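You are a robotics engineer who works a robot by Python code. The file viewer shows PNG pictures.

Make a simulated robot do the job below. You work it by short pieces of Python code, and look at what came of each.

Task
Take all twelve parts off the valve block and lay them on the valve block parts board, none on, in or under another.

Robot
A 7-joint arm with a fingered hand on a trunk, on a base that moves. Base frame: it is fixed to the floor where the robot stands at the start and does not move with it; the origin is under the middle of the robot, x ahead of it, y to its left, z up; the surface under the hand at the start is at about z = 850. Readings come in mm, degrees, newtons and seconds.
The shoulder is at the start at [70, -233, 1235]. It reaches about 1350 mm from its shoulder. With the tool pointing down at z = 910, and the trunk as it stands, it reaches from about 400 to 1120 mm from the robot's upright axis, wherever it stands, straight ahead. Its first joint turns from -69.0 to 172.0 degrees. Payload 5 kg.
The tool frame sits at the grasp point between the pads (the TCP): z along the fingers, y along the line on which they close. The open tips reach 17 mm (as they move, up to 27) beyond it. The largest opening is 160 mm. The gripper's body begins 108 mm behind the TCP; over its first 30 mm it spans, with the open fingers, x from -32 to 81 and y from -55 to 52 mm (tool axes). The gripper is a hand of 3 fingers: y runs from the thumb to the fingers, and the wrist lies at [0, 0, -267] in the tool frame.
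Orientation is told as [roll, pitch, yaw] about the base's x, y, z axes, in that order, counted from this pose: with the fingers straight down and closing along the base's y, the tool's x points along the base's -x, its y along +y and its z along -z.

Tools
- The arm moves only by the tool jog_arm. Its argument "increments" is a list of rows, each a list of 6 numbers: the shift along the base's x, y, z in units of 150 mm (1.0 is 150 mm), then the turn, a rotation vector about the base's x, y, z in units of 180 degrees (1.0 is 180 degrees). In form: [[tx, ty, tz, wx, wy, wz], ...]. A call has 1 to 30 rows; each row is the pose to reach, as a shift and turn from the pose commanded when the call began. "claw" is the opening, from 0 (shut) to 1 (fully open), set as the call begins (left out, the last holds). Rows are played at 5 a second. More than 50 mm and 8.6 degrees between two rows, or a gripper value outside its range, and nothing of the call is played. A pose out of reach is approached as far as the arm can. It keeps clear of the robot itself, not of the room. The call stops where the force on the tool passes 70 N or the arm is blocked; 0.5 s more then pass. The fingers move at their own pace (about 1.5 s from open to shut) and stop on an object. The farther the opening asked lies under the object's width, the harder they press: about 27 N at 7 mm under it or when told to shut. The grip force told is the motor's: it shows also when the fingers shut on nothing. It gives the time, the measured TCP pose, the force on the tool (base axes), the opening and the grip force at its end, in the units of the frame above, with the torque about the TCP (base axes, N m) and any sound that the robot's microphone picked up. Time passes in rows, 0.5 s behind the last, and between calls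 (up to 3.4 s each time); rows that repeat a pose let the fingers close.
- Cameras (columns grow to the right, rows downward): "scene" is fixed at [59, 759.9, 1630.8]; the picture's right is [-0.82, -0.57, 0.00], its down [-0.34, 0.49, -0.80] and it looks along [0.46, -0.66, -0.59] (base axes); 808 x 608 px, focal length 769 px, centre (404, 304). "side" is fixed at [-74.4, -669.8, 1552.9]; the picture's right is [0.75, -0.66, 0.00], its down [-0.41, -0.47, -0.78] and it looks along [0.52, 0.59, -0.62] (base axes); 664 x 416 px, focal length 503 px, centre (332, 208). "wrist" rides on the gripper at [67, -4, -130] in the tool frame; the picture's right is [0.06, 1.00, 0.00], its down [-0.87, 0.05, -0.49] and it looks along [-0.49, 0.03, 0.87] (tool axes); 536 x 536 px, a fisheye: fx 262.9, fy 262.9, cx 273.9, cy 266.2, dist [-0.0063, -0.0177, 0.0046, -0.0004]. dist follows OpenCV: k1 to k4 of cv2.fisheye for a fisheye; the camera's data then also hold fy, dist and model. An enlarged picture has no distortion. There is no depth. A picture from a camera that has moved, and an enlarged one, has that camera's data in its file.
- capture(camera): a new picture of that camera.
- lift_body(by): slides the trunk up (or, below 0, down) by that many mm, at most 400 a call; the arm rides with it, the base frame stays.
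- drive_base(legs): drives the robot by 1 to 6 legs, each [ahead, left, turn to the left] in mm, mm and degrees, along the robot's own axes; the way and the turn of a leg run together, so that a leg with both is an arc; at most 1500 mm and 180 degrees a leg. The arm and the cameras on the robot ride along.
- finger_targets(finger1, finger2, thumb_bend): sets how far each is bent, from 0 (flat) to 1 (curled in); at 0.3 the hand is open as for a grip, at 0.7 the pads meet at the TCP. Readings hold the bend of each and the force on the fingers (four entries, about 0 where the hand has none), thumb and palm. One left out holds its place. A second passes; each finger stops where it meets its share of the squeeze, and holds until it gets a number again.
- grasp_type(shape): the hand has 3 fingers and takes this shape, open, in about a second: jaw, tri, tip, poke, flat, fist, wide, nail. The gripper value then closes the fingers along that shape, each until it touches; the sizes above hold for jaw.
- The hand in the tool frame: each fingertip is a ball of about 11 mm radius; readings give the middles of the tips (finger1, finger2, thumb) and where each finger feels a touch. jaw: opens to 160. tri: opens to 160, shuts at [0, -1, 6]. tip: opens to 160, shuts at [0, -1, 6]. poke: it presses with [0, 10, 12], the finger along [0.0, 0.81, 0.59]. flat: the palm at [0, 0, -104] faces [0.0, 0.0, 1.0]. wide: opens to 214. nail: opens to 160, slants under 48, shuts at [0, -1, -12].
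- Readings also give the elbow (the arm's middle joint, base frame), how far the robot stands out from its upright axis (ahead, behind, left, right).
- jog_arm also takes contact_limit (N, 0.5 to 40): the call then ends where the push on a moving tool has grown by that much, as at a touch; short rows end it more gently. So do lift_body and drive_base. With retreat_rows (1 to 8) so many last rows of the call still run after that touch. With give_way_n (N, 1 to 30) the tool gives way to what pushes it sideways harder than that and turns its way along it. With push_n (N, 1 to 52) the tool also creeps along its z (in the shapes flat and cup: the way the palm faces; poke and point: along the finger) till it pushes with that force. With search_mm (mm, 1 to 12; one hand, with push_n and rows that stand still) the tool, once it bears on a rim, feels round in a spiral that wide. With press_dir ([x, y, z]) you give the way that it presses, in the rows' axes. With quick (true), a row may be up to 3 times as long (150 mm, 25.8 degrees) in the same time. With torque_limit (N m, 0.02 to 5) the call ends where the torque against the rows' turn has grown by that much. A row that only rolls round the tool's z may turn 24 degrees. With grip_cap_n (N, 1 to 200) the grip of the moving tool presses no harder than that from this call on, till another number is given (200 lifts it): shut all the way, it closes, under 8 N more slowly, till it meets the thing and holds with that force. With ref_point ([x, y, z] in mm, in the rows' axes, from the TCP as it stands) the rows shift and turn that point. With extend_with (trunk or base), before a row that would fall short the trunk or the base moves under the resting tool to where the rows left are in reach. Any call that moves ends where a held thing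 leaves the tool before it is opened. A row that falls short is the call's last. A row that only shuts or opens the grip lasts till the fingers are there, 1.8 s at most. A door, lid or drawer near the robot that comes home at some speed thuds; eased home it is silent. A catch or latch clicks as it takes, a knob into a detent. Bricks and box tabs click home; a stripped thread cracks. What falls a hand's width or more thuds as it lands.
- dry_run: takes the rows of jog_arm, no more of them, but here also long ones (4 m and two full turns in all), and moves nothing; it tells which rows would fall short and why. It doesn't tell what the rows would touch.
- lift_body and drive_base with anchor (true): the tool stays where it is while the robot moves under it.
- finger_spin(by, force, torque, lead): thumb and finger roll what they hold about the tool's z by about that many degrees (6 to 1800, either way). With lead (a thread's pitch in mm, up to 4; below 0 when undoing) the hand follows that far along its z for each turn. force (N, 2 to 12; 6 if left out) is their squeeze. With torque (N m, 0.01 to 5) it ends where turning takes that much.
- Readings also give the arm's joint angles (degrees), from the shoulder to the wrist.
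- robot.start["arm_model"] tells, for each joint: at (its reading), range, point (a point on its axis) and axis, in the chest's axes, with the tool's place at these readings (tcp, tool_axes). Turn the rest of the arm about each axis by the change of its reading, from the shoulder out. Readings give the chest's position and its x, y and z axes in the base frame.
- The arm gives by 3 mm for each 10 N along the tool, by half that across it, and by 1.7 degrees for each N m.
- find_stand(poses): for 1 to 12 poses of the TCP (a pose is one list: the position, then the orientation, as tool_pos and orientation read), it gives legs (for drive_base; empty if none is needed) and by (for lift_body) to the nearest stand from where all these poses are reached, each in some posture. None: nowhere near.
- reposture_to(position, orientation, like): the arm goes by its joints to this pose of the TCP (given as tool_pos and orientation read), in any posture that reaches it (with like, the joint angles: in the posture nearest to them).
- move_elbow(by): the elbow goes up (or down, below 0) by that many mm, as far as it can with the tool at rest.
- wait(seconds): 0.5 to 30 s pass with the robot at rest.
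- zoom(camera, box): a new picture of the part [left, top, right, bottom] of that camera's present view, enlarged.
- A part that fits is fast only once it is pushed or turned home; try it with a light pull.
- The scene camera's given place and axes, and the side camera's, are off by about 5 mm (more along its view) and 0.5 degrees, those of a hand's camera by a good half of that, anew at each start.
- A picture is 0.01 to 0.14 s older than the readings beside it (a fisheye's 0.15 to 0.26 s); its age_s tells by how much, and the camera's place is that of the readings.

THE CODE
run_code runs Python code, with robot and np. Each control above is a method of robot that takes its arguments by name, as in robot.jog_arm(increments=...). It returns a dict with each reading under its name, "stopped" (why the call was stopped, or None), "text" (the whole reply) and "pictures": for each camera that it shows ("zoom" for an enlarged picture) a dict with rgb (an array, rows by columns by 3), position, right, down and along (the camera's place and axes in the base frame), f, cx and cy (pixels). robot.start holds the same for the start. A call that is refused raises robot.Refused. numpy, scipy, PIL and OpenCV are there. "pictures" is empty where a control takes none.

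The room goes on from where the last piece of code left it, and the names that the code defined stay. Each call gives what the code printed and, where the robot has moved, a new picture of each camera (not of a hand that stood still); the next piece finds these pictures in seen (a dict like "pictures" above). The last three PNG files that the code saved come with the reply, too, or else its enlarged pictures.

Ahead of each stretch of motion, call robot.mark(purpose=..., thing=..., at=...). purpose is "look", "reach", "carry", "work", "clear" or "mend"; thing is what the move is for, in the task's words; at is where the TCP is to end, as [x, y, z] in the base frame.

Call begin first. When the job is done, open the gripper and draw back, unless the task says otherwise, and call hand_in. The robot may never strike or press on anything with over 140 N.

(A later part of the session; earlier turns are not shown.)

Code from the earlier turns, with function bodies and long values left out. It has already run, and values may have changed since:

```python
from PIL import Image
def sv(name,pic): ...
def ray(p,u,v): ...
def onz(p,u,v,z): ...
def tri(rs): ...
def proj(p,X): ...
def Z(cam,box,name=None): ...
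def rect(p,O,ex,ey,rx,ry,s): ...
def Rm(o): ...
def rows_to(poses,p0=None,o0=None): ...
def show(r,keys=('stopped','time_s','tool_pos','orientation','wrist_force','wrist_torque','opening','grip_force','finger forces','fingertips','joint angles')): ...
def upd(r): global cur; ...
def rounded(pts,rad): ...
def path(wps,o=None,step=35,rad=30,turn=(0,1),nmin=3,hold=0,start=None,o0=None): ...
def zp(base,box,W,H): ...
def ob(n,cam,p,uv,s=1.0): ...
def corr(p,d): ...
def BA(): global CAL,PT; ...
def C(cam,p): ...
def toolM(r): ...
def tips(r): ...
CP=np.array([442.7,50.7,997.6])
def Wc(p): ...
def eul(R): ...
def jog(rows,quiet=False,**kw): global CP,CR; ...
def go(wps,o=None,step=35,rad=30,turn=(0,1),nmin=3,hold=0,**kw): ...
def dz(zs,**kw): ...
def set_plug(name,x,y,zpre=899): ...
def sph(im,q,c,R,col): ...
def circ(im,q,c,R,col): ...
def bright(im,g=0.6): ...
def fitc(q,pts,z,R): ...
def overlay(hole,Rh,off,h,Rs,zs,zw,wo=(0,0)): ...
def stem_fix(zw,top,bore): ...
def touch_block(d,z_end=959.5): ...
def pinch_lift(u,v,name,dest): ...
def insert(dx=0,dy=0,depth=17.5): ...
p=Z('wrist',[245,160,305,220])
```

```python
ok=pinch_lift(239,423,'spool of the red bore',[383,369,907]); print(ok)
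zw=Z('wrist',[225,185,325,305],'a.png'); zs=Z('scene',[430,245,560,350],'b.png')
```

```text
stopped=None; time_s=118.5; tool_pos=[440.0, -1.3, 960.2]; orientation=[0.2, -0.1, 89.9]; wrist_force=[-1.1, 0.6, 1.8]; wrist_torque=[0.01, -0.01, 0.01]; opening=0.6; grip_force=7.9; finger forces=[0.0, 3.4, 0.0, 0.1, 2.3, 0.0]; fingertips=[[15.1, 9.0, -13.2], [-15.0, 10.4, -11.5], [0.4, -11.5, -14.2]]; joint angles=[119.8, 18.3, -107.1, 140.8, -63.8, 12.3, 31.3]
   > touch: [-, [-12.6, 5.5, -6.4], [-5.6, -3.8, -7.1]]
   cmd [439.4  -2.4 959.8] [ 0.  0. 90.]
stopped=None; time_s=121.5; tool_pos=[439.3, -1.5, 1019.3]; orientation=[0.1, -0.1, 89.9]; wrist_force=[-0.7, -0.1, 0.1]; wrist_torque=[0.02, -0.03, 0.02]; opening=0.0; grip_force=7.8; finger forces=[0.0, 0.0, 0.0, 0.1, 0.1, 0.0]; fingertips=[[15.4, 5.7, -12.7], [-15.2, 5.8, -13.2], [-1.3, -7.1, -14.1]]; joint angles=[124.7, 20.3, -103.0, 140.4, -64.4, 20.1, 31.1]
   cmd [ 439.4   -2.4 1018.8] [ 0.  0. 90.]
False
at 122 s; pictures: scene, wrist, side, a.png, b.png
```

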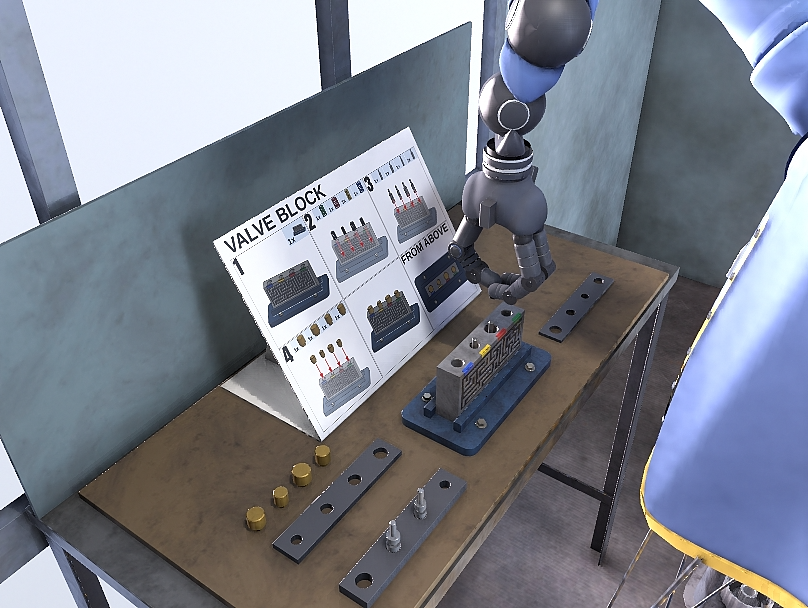

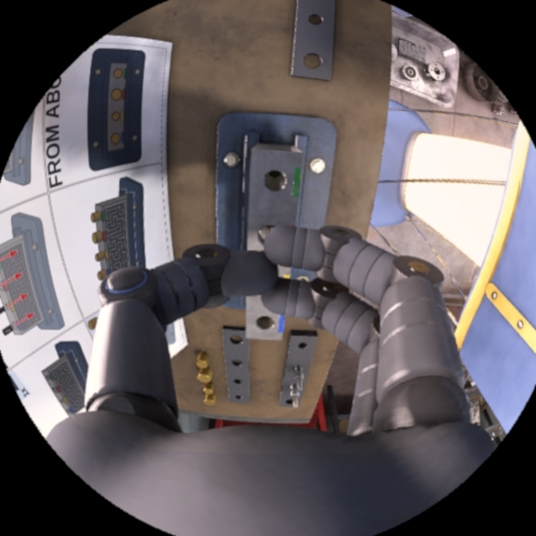

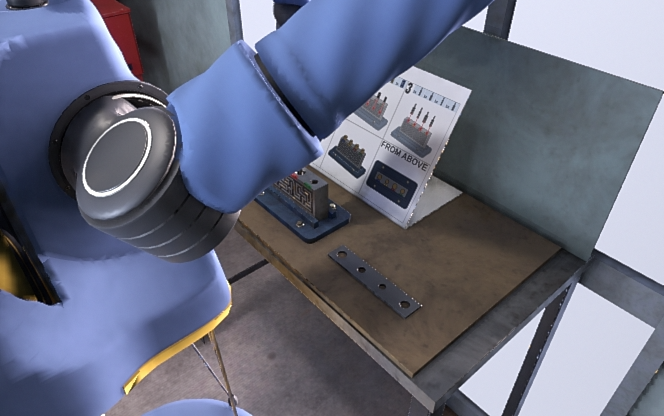

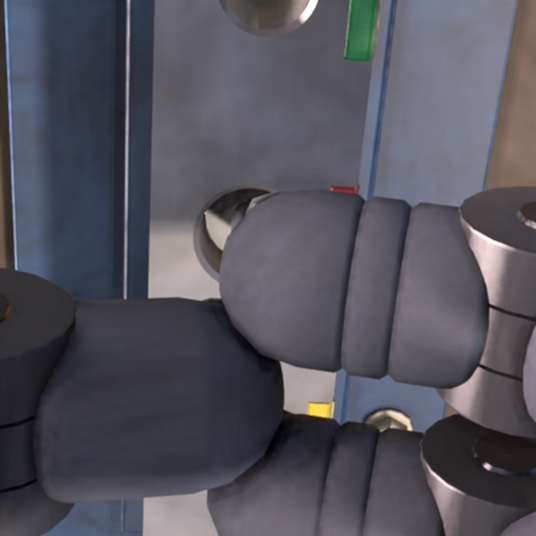

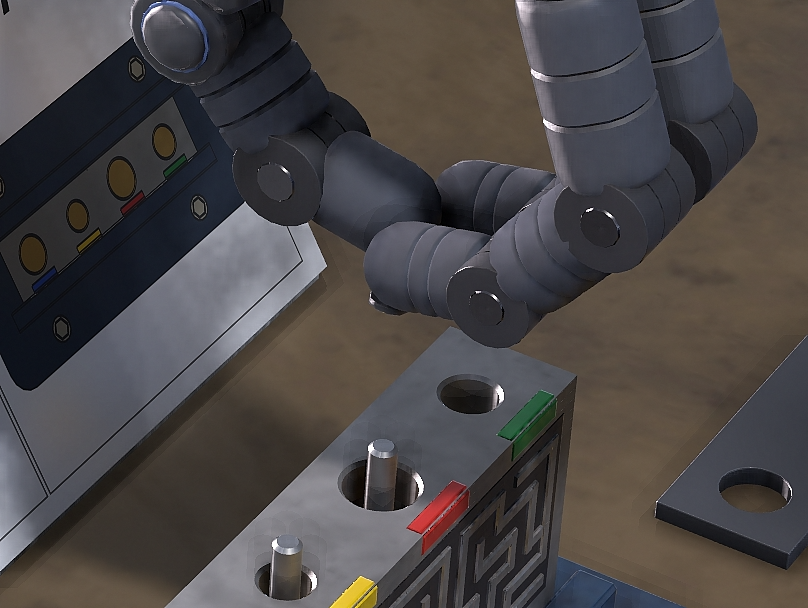

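```python
robot.mark(purpose='mend',thing='spool of the red bore',at=[439.2,-1.7,960])
r=go([[439.2,-1.7,975]],step=14,claw=11/160)
r=touch_block([0,0],z_end=959)
zw=Z('wrist',[225,205,325,305],'a.png')
```

```text
stopped=None; time_s=122.9; tool_pos=[440.3, -1.1, 976.3]; orientation=[0.2, -0.1, 89.9]; wrist_force=[0.4, 0.1, 0.7]; wrist_torque=[0.02, 0.0, -0.01]; opening=9.7; grip_force=0.2; finger forces=[0.1, 0.0, 0.1, 0.0, 0.0, 0.1]; fingertips=[[14.6, 15.4, -11.7], [-15.3, 15.5, -11.9], [0.4, -17.5, -12.7]]; joint angles=[121.0, 18.6, -106.0, 140.7, -63.9, 14.3, 31.4]
   cmd [439.2  -1.7 975. ] [ 0.  0. 90.]
stopped=stopped in row 7: the force on the tool changed by as much as was asked; the commanded pose now lies on the row's line, as far along as the tool got; time_s=125.1; tool_pos=[440.6, -1.9, 960.0]; orientation=[-0.1, -0.1, 89.8]; wrist_force=[0.3, 0.1, 1.5]; wrist_torque=[-0.04, -0.01, 0.0]; opening=11.6; grip_force=0.1; finger forces=[0.4, 0.3, 0.0, 0.0, 0.9, 0.1]; fingertips=[[14.6, 15.4, -11.7], [-15.3, 15.5, -11.9], [0.4, -17.5, -12.7]]; joint angles=[120.1, 18.1, -107.4, 140.7, -63.4, 12.4, 31.3]
   > touch: [[15.0, 14.9, -1.9], -, [0.3, -16.7, -1.9]]
   cmd [439.2  -1.7 960. ] [ 0.  0. 90.]
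at 125 s; pictures: scene, wrist, side, a.png
```

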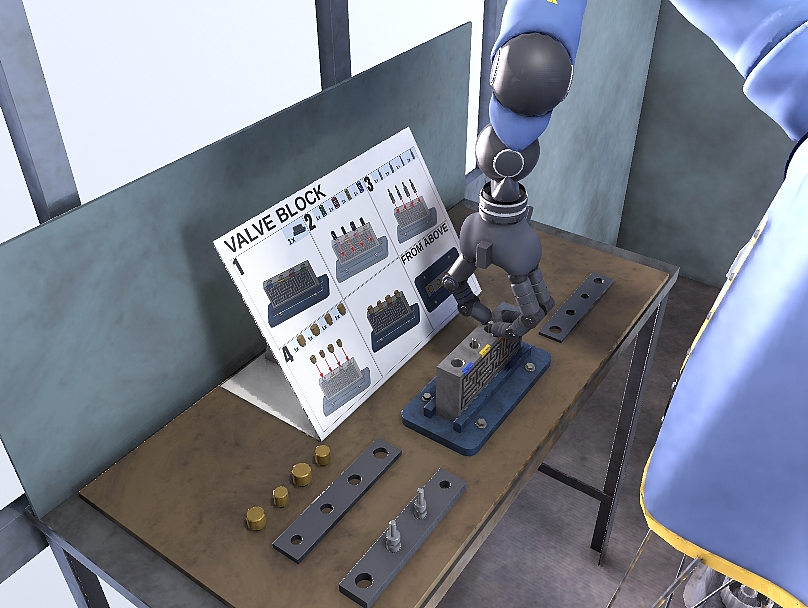

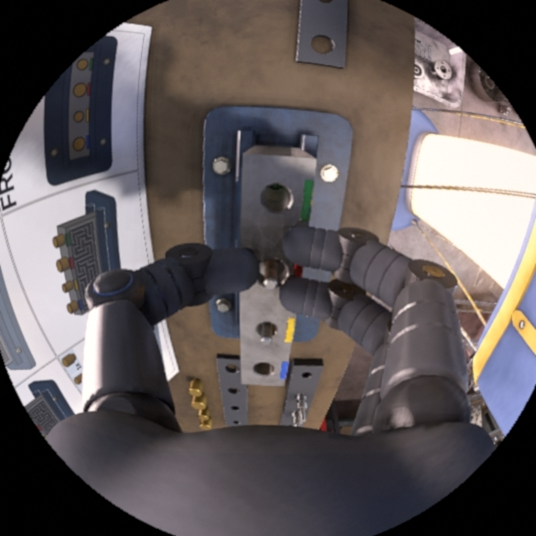

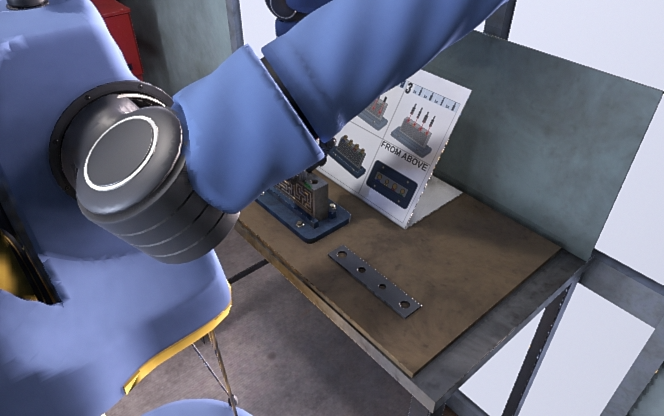

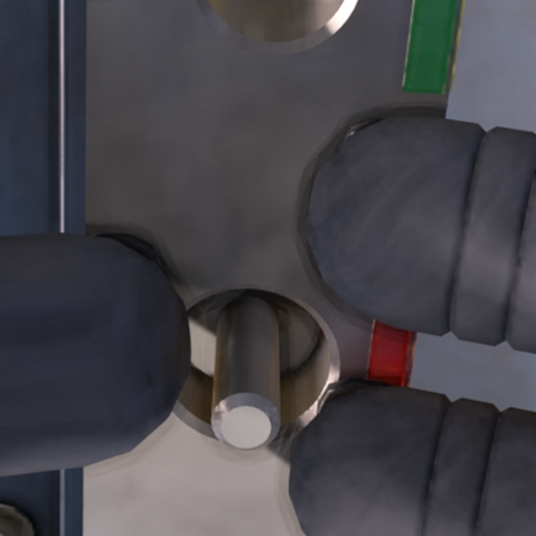

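```python
r=jog([[0,0.7/150,-0.6/150,0,0,0]]*7,claw=0,grip_cap_n=9)
zw=Z('wrist',[225,205,325,305],'a.png'); zs=Z('scene',[455,290,535,350],'b.png')
```

```text
stopped=None; time_s=126.7; tool_pos=[440.7, -1.7, 960.2]; orientation=[0.0, -0.2, 89.8]; wrist_force=[0.6, 0.4, 2.5]; wrist_torque=[0.02, 0.02, -0.01]; opening=0.0; grip_force=9.1; finger forces=[0.0, 8.1, 0.0, 0.0, 6.4, 0.0]; fingertips=[[15.3, 6.7, -13.9], [-14.6, 10.2, -12.7], [-0.2, -10.9, -13.3]]; joint angles=[120.1, 18.1, -107.4, 140.7, -63.4, 12.4, 31.3]
   > touch: [-, [-9.8, 4.8, -4.2], [-7.3, -2.3, -4.4]]
   cmd [439.2  -1.  959.4] [ 0.  0. 90.]
at 127 s; pictures: scene, wrist, side, a.png, b.png
```

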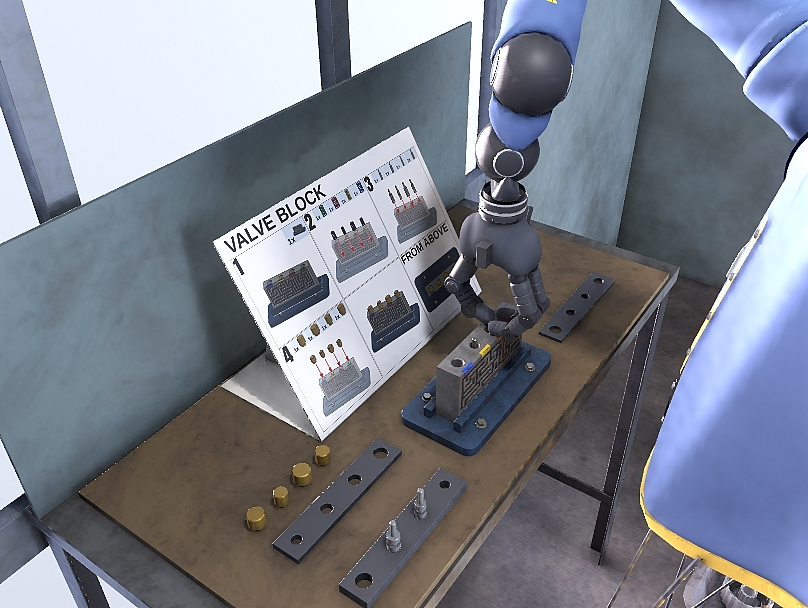

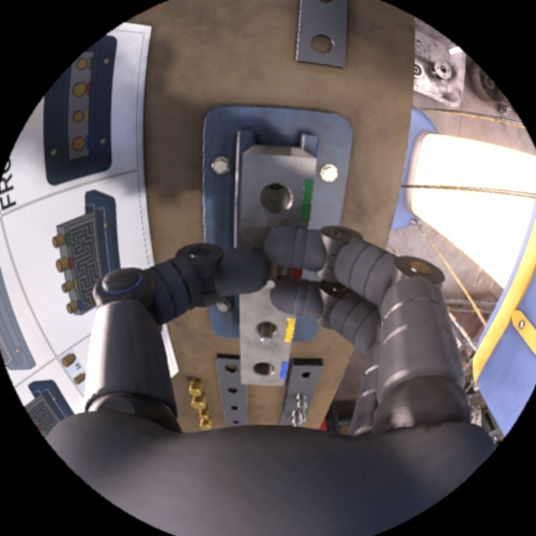

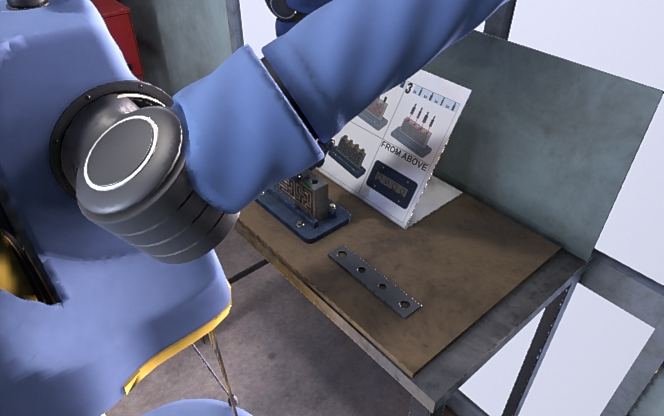

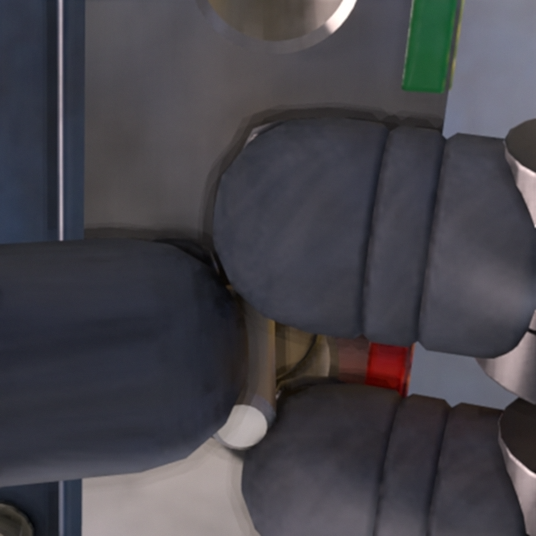

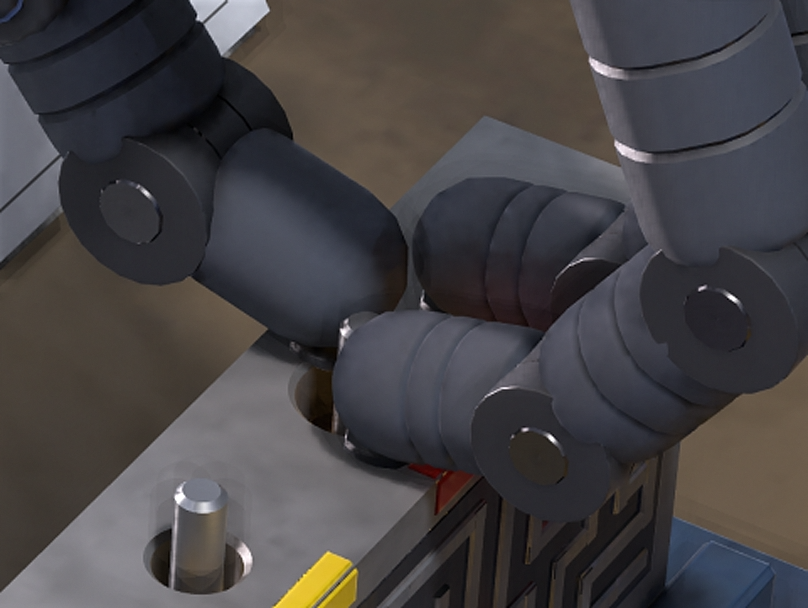

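```python
def held(r): f=r['finger forces']; return min(f[1],f[4])>1.5 and not r['stopped']
robot.mark(purpose='carry',thing='spool of the red bore',at=[383,369,907])
r=dz((1.5,4,8,12,16,20),contact_limit=8)
if held(r): r=dz((4,10,17,24,31,37,41))
zw=Z('wrist',[225,185,325,305],'a.png'); zs=Z('scene',[430,245,560,350],'b.png')
```

```text
stopped=None; time_s=128.4; tool_pos=[439.3, -0.7, 980.6]; orientation=[0.1, -0.1, 89.9]; wrist_force=[0.1, 0.1, -0.4]; wrist_torque=[-0.01, 0.01, -0.01]; opening=0.0; grip_force=8.6; finger forces=[0.1, 6.6, 0.0, 0.0, 6.5, 0.0]; fingertips=[[15.0, 4.6, -14.8], [-14.8, 11.1, -10.6], [-0.2, -10.9, -13.3]]; joint angles=[121.6, 18.8, -105.9, 140.7, -63.8, 14.9, 31.3]
   > touch: [-, [-9.0, 3.6, -3.8], [-7.2, -2.6, -3.8]]
   cmd [439.2  -1.  979.4] [ 0.  0. 90.]
stopped=None; time_s=130.1; tool_pos=[440.0, -0.9, 1020.8]; orientation=[0.1, -0.1, 89.9]; wrist_force=[-0.3, -1.1, -1.1]; wrist_torque=[0.0, 0.02, 0.02]; opening=0.0; grip_force=9.0; finger forces=[0.0, 6.6, 0.0, 0.1, 6.6, 0.0]; fingertips=[[15.0, 4.6, -14.8], [-14.8, 11.1, -10.6], [-0.2, -10.9, -13.3]]; joint angles=[125.1, 20.3, -103.3, 140.2, -64.1, 20.3, 30.9]
   > touch: [-, [-8.8, 3.7, -3.9], [-7.3, -3.4, -3.8]]
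   cmd [ 439.2   -1.  1020.4] [ 0.  0. 90.]
at 130 s; pictures: scene, wrist, side, a.png, b.png
```

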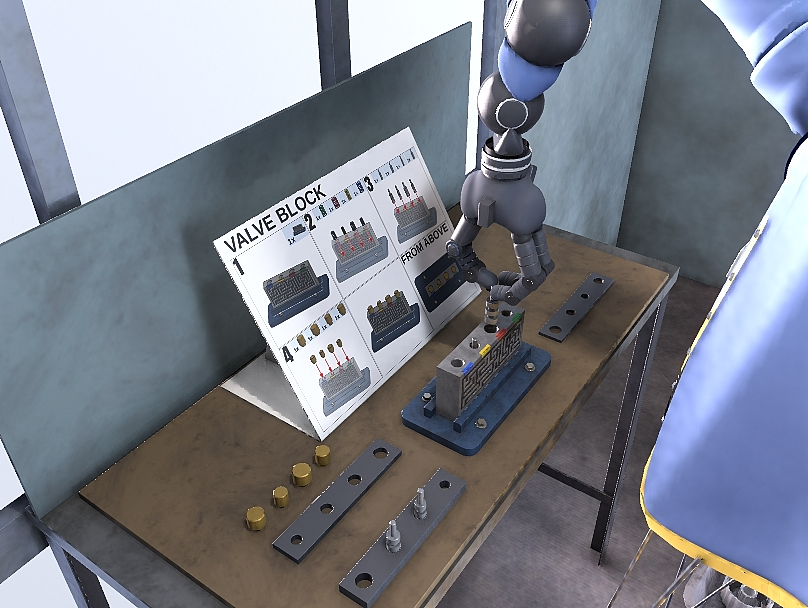

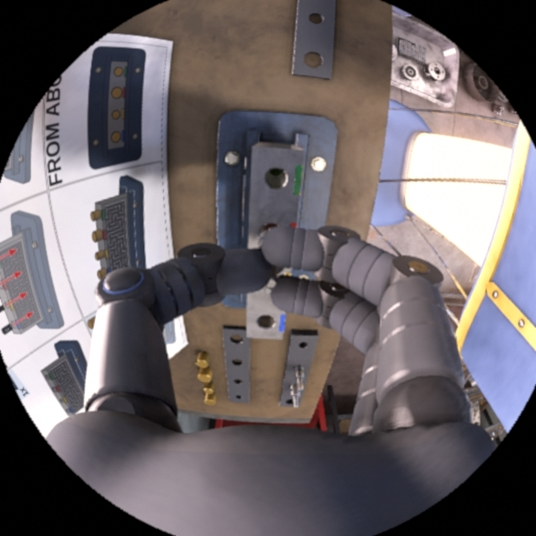

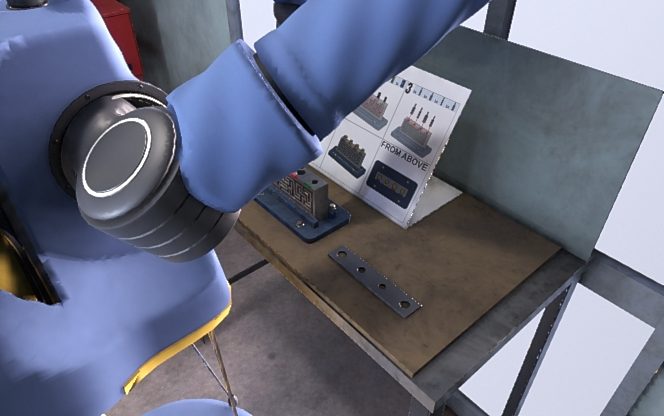

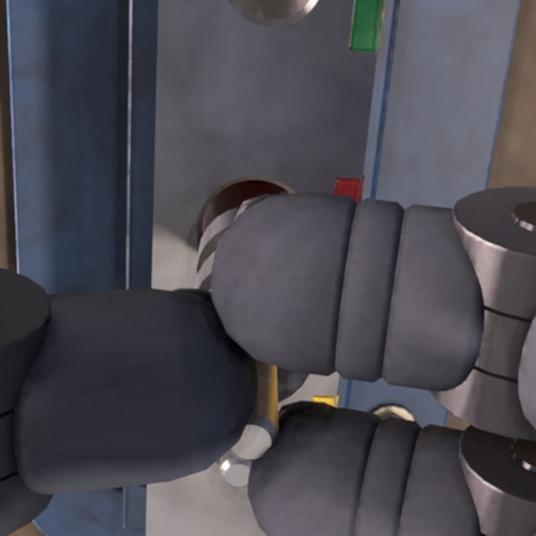

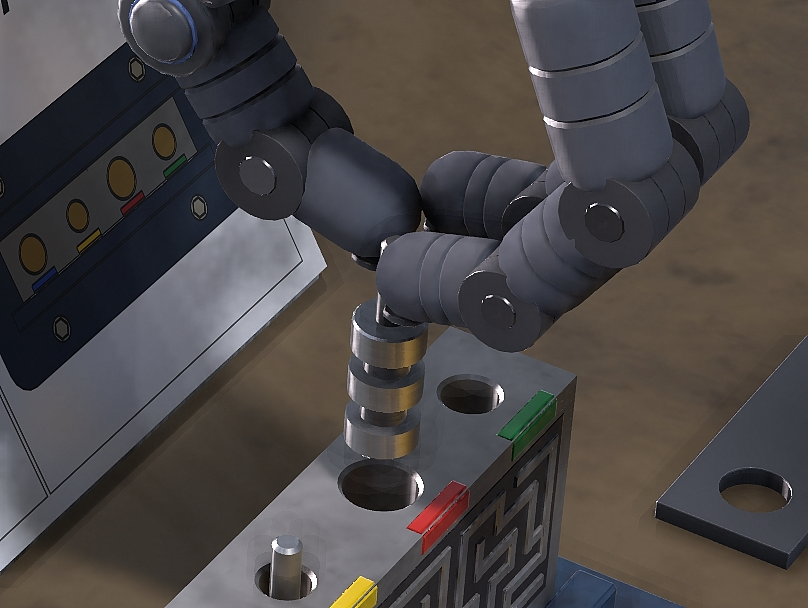

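```python
r=go([[438,10,1032],[425,170,1028],[382.7,370.3,995],[382.7,370.3,924]],o=[0,0,90],step=28,rad=35)
zs=Z('scene',[340,555,390,600]); zw=Z('wrist',[250,215,295,260])
overlay('B4',10,(0,0),3,8.9,zs,zw)
```

```text
stopped=None; time_s=135.7; tool_pos=[382.5, 370.8, 923.1]; orientation=[0.0, 0.0, 89.8]; wrist_force=[-0.9, -0.2, 0.0]; wrist_torque=[0.0, -0.01, 0.02]; opening=0.0; grip_force=9.6; finger forces=[0.0, 6.2, 0.0, 0.0, 6.4, 0.0]; fingertips=[[14.6, 5.2, -12.7], [-14.8, 11.1, -10.6], [-0.2, -10.9, -13.3]]; joint angles=[118.6, -21.4, -102.2, 107.9, -60.0, 18.2, 41.4]
   > touch: [-, [-9.6, 3.8, -3.8], [-6.4, -3.3, -4.4]]
   cmd [382.7 370.3 924. ] [ 0.  0. 90.]
at 136 s; pictures: scene, wrist, side, a.png, b.png
```

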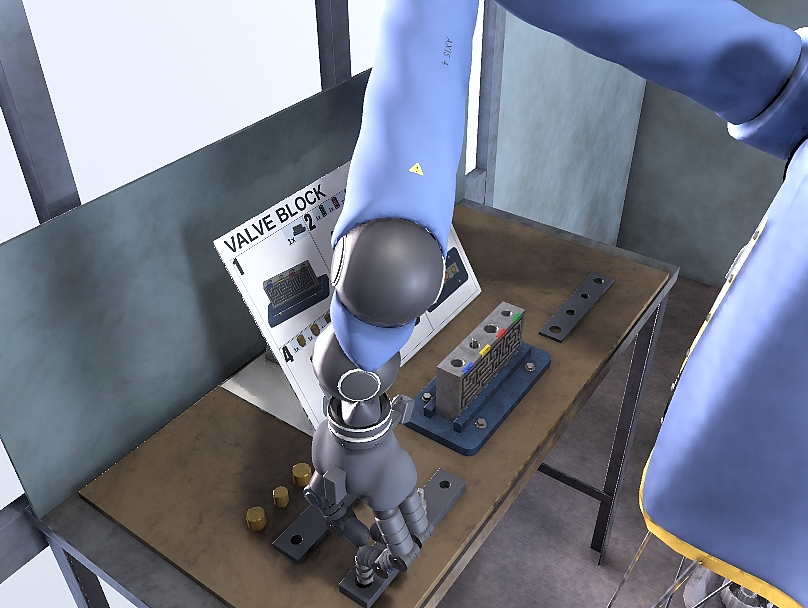

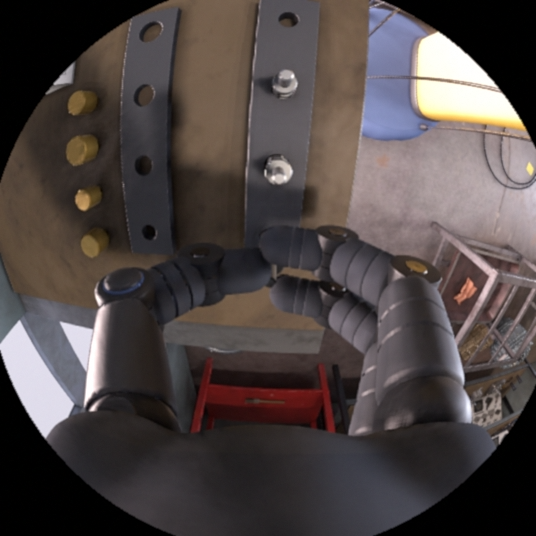

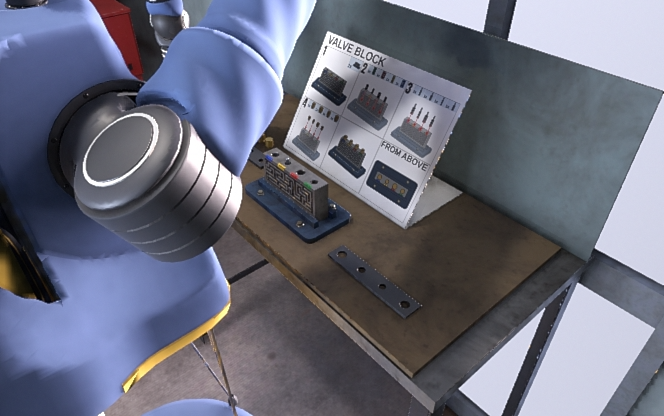

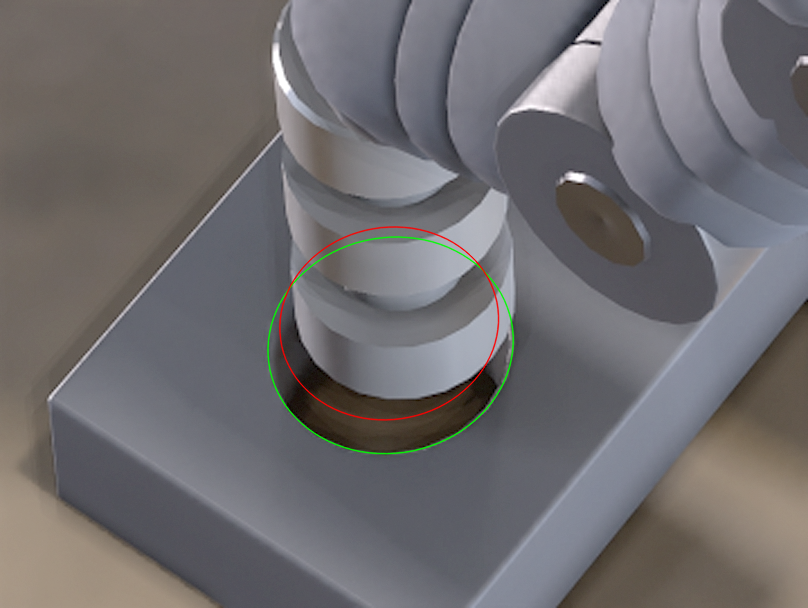

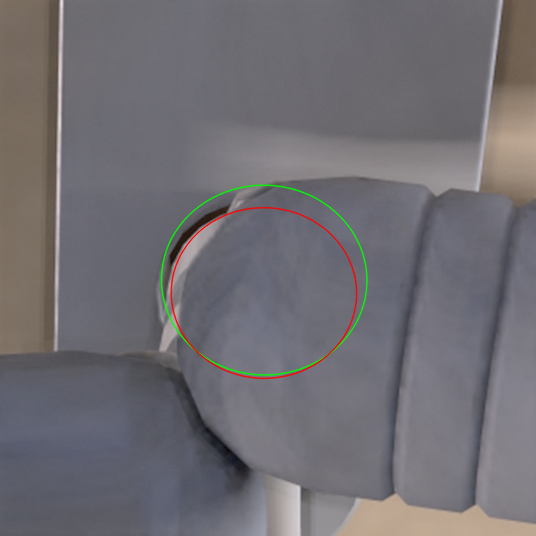

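```python
r=go([[CP[0]+0.3,CP[1]+1.7,CP[2]-2.3]],step=3,nmin=2)
zs=Z('scene',[340,555,390,600]); zw=Z('wrist',[250,215,295,260])
overlay('B4',10,(0,0),1.5,8.9,zs,zw)
```

```text
stopped=None; time_s=136.3; tool_pos=[384.4, 370.8, 922.7]; orientation=[0.1, 0.1, 90.0]; wrist_force=[-0.1, 0.2, 0.1]; wrist_torque=[-0.03, 0.03, 0.0]; opening=0.0; grip_force=8.4; finger forces=[0.0, 6.2, 0.0, 0.0, 6.6, 0.0]; fingertips=[[14.6, 5.2, -12.7], [-14.8, 11.1, -10.6], [-0.2, -10.9, -13.3]]; joint angles=[118.4, -21.6, -102.5, 107.5, -59.9, 18.1, 41.2]
   > touch: [-, [-8.4, 3.7, -4.1], [-6.2, -3.2, -4.8]]
   cmd [383.  372.  921.7] [ 0.  0. 90.]
at 136 s; pictures: scene, wrist, side, a.png, b.png
```

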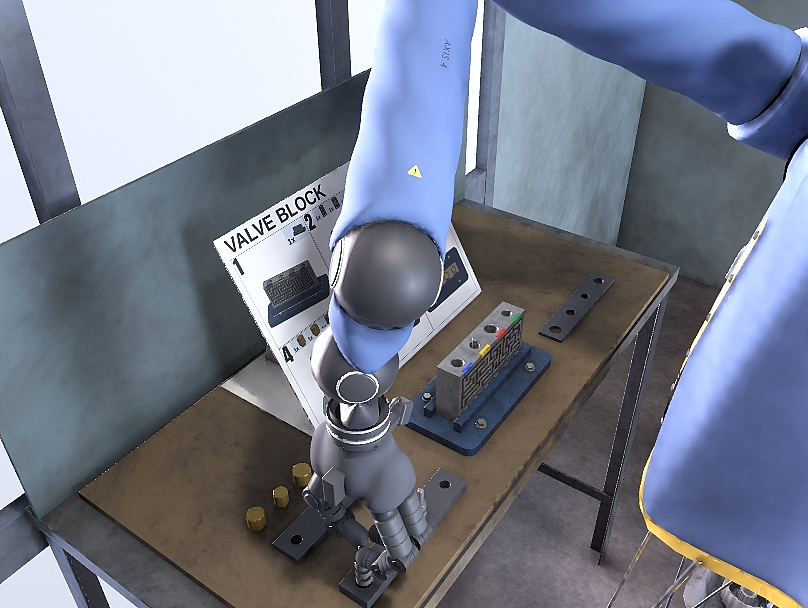

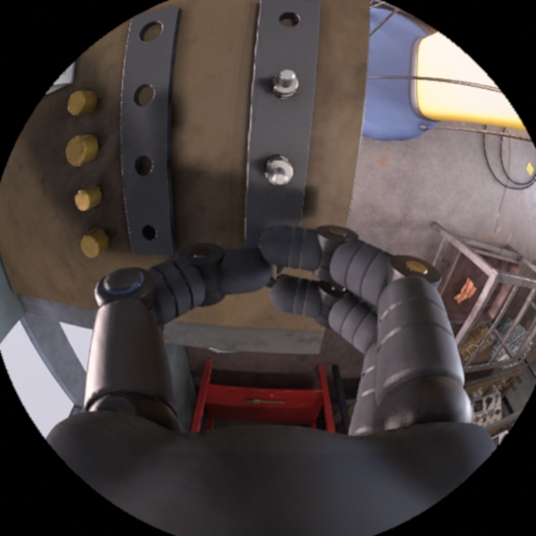

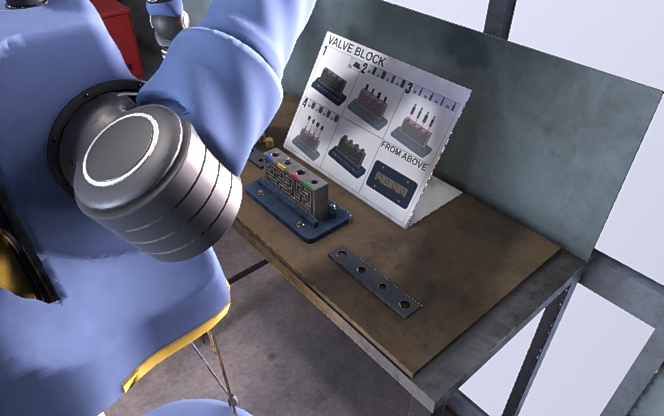

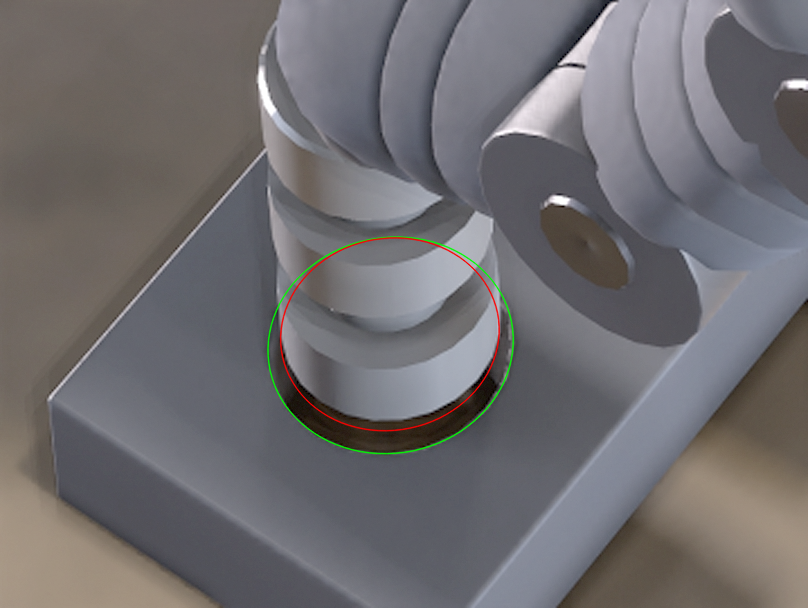

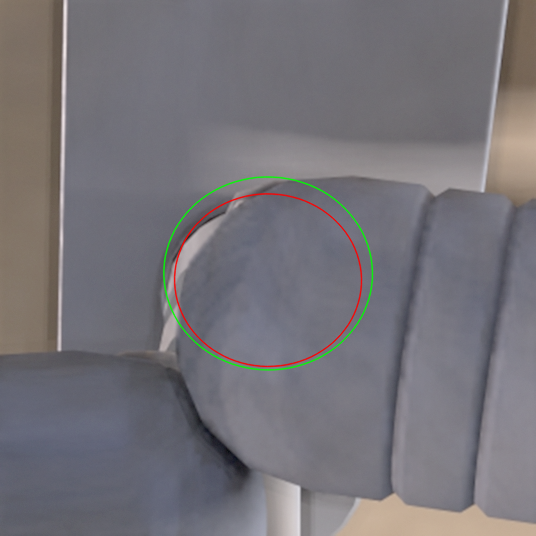

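```python
def insert2(dx,dy,ex=0,ey=0,depth=17.5):
    rows=[[dx/150,dy/150,-0.3/150,0,0,0]]+[[(dx+ex*k)/150,(dy+ey*k)/150,-z/150,0,0,0] for k,z in ((0,2.2),(0.1,5),(0.4,8),(0.7,11),(0.9,13.5),(1,15.5),(1,depth))]
    return jog(rows,contact_limit=2)
r=insert2(-0.5,1.0,0,-0.6)
zs=Z('scene',[325,530,405,600],'a.png')
```

```text
stopped=stopped in row 8: the force on the tool changed by as much as was asked; the commanded pose now lies on the row's line, as far along as the tool got; time_s=138.5; tool_pos=[383.3, 372.3, 906.8]; orientation=[0.0, 0.1, 90.0]; wrist_force=[-0.5, -0.1, -0.1]; wrist_torque=[0.01, -0.03, -0.02]; opening=0.0; grip_force=8.7; finger forces=[0.0, 7.3, 0.0, 0.1, 7.5, 0.0]; fingertips=[[14.6, 5.2, -12.7], [-14.8, 11.1, -10.6], [-0.2, -10.9, -13.3]]; joint angles=[117.3, -22.2, -103.4, 107.4, -59.6, 16.9, 41.3]
   > touch: [-, [-8.6, 3.0, -3.7], [-5.8, -2.5, -5.1]]
   cmd [382.5 372.4 906.8] [ 0.  0. 90.]
at 138 s; pictures: scene, wrist, side, a.png
```

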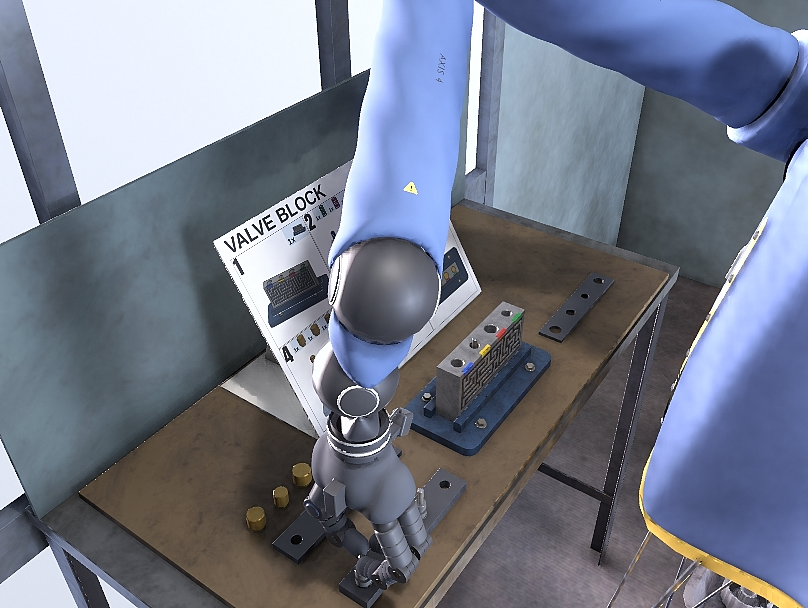

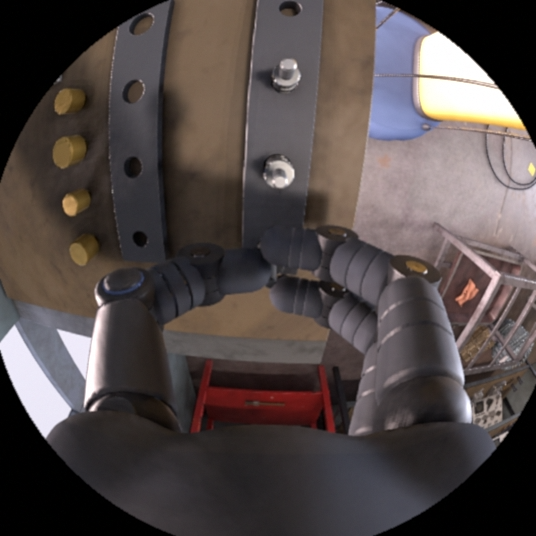

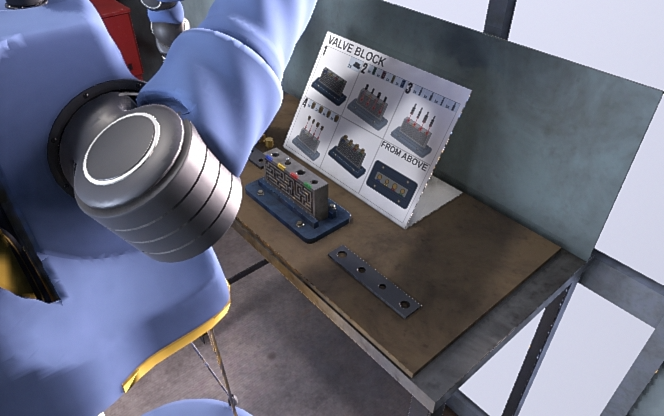

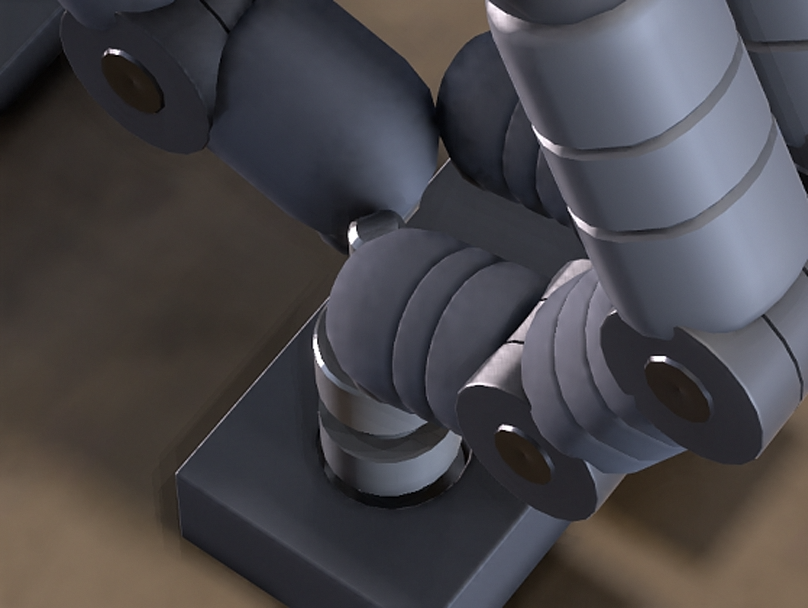

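```python
robot.mark(purpose='clear',thing='spool of the red bore',at=[382,372,950])
r=dz([0]*2,claw=11/160,quiet=True)
robot.mark(purpose='reach',thing='spool of the yellow bore',at=[439,42.8,960])
r=go([[CP[0],CP[1],970],[425,170,1003],[438.8,42.8,1001],[438.8,42.8,978]],o=[0,0,90],step=36,rad=25)
zw=Z('wrist',[225,205,325,305],'a.png'); p=Z('wrist',[245,95,315,215]); Image.fromarray(bright(p['rgb'],0.5)).save('b.png')
```

```text
stopped=None; time_s=144.1; tool_pos=[438.8, 43.5, 977.9]; orientation=[0.0, 0.0, 90.0]; wrist_force=[-0.4, -0.1, 0.1]; wrist_torque=[-0.02, 0.02, 0.0]; opening=9.9; grip_force=0.1; finger forces=[0.1, 0.0, 0.0, 0.1, 0.0, 0.1]; fingertips=[[15.2, 16.3, -11.1], [-15.1, 15.0, -11.3], [0.3, -17.6, -12.9]]; joint angles=[121.4, 13.7, -105.1, 137.6, -62.8, 15.2, 33.6]
   cmd [438.8  42.8 978. ] [ 0.  0. 90.]
at 144 s; pictures: scene, wrist, side, a.png, b.png
```

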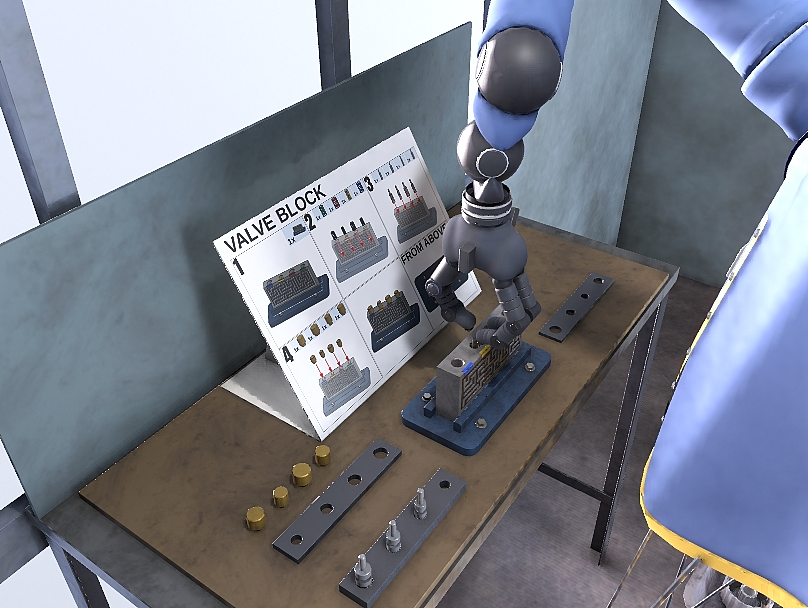

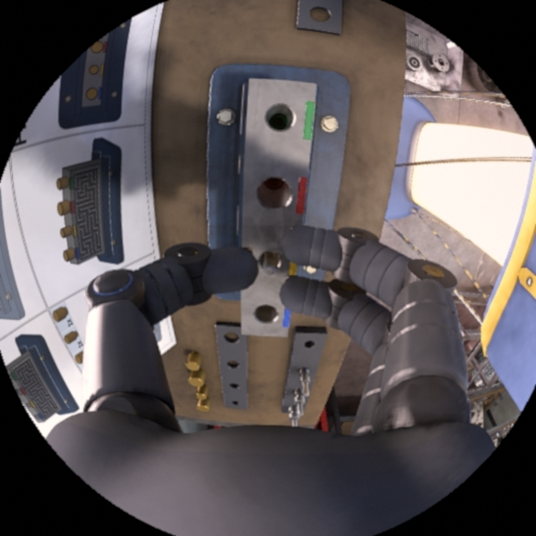

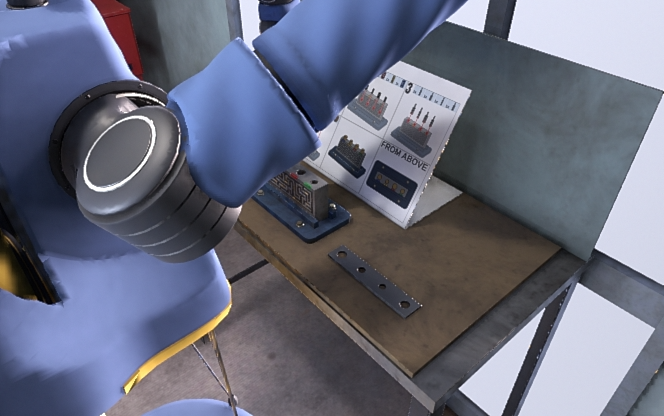

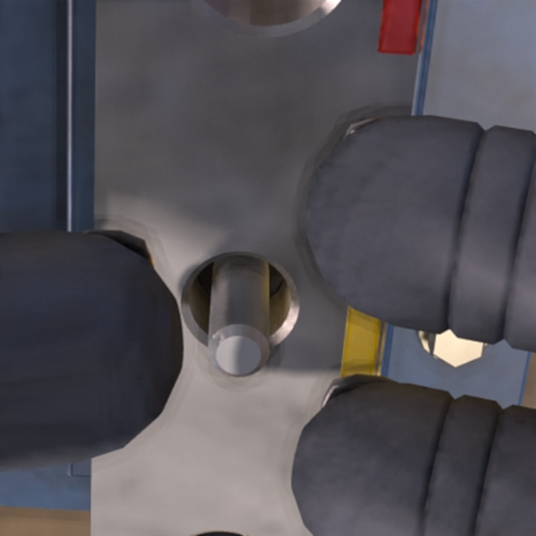

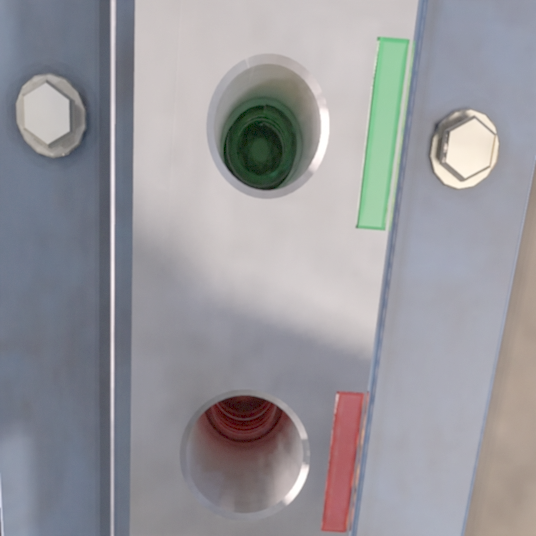

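```python
r=touch_block([-0.2,0.8],z_end=958.8)
zw=Z('wrist',[225,205,325,305],'a.png'); p=Z('wrist',[260,95,305,140]); Image.fromarray(bright(p['rgb'],0.45)).save('b.png')
```

```text
stopped=stopped in row 7: the force on the tool changed by as much as was asked; the commanded pose now lies on the row's line, as far along as the tool got; time_s=146.2; tool_pos=[439.7, 43.0, 960.2]; orientation=[0.1, 0.0, 90.0]; wrist_force=[0.6, 0.3, -0.7]; wrist_torque=[-0.02, 0.0, -0.01]; opening=10.2; grip_force=0.0; finger forces=[0.1, 0.2, 0.0, 0.0, 0.3, 0.0]; fingertips=[[14.9, 16.4, -11.9], [-15.1, 15.0, -11.3], [0.3, -17.6, -12.9]]; joint angles=[120.2, 13.0, -106.6, 137.5, -62.2, 13.1, 33.6]
   cmd [438.6  43.6 960.2] [ 0.  0. 90.]
at 146 s; pictures: scene, wrist, side, a.png, b.png
```

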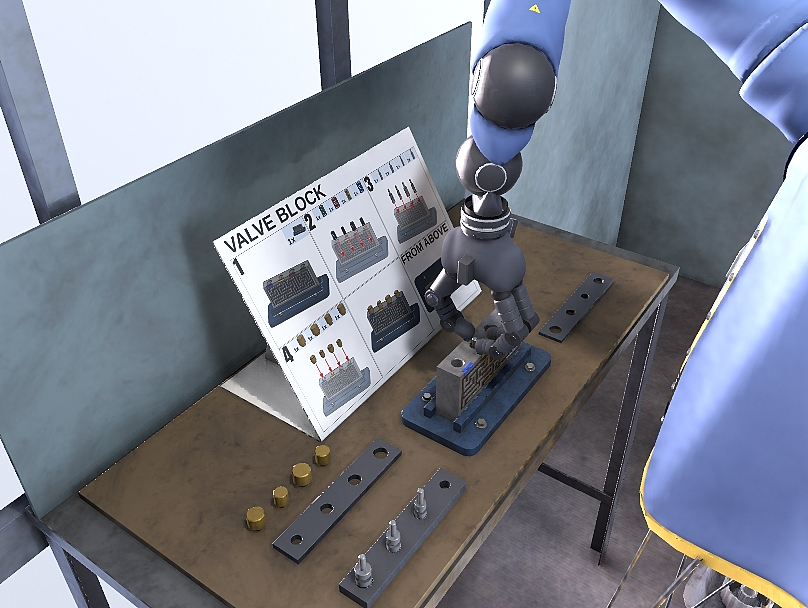

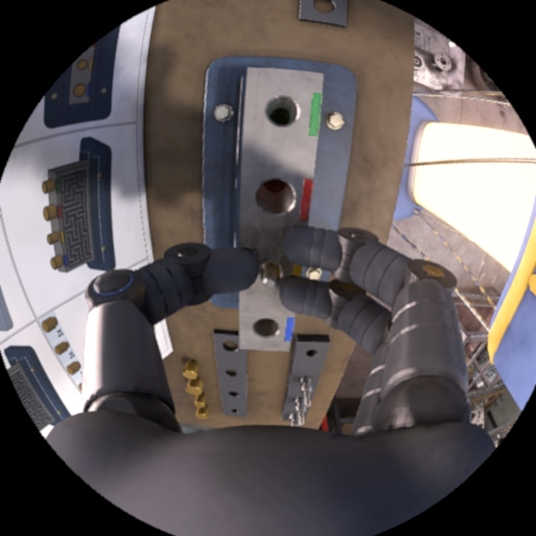

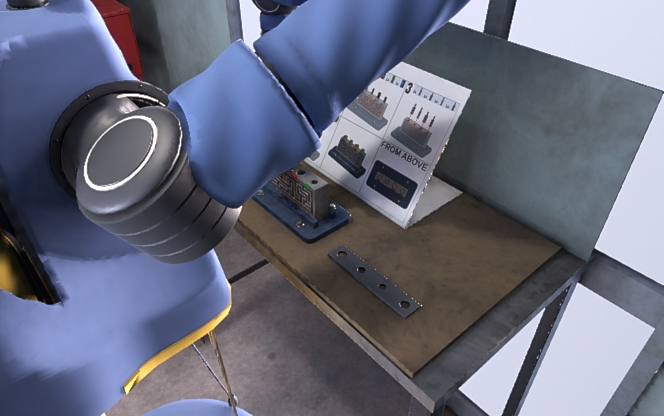

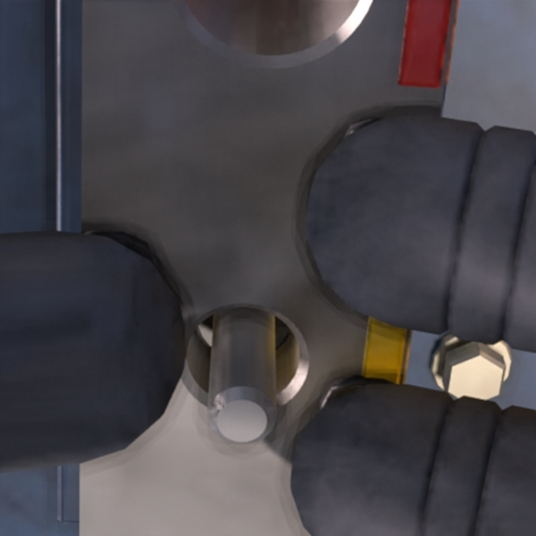

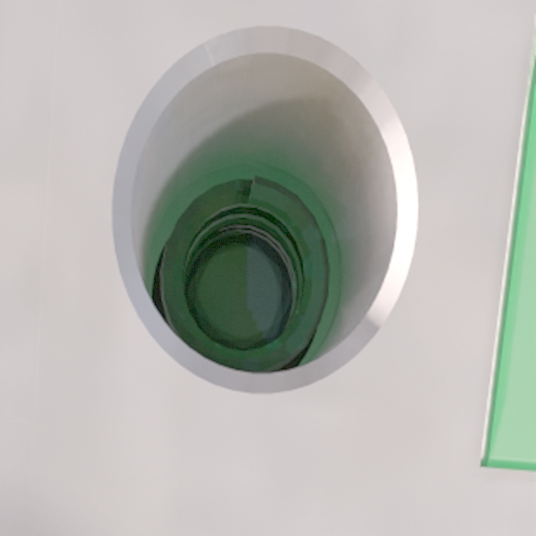

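```python
r=jog([[0.2/150,0,-0.7/150,0,0,0]]*7,claw=0,grip_cap_n=9)
if held(r):
    robot.mark(purpose='carry',thing='spool of the yellow bore',at=[381.5,207,907])
    r=dz((1.5,4,8,12,16,20),contact_limit=8)
    if held(r): r=dz((4,10,17,24,31,37,41))
zw=Z('wrist',[225,185,325,305],'a.png'); zs=Z('scene',[415,260,545,365],'b.png')
```

```text
stopped=None; time_s=147.8; tool_pos=[438.9, 43.8, 961.3]; orientation=[0.1, -0.2, 89.8]; wrist_force=[1.6, -0.5, 0.6]; wrist_torque=[0.02, 0.0, 0.0]; opening=0.1; grip_force=9.1; finger forces=[0.2, 7.8, 0.0, 0.1, 6.4, 0.0]; fingertips=[[14.7, 5.6, -13.4], [-14.5, 10.7, -11.7], [-0.5, -10.9, -12.9]]; joint angles=[120.2, 13.0, -106.6, 137.5, -62.2, 13.1, 33.6]
   > touch: [-, [-9.9, 5.2, -3.7], [-6.3, -3.7, -4.8]]
   cmd [438.8  43.6 959.5] [ 0.  0. 90.]
stopped=None; time_s=149.3; tool_pos=[439.1, 43.7, 980.5]; orientation=[0.0, -0.1, 89.8]; wrist_force=[0.7, -2.0, -1.1]; wrist_torque=[-0.02, -0.05, -0.01]; opening=0.1; grip_force=9.3; finger forces=[0.0, 5.7, 0.1, 0.0, 6.9, 0.0]; fingertips=[[14.2, 4.7, -13.2], [-15.4, 10.6, -11.2], [-0.5, -10.9, -12.9]]; joint angles=[121.6, 13.6, -105.1, 137.5, -62.6, 15.4, 33.7]
   > touch: [-, [-8.7, 4.3, -4.8], [-7.5, -2.9, -3.6]]
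   cmd [438.8  43.6 979.5] [ 0.  0. 90.]
stopped=None; time_s=151.2; tool_pos=[439.3, 42.5, 1020.6]; orientation=[0.1, -0.1, 89.8]; wrist_force=[-0.3, 0.0, -1.0]; wrist_torque=[-0.01, 0.02, 0.02]; opening=0.1; grip_force=9.0; finger forces=[0.0, 6.4, 0.1, 0.0, 6.6, 0.1]; fingertips=[[14.2, 4.7, -13.2], [-15.4, 10.6, -11.2], [-0.5, -10.9, -12.9]]; joint angles=[125.1, 15.2, -102.4, 137.1, -63.0, 20.8, 33.4]
   > touch: [-, [-10.0, 4.0, -3.7], [-5.7, -3.5, -4.6]]
   cmd [ 438.8   43.6 1020.5] [ 0.  0. 90.]
at 151 s; pictures: scene, wrist, side, a.png, b.png
```

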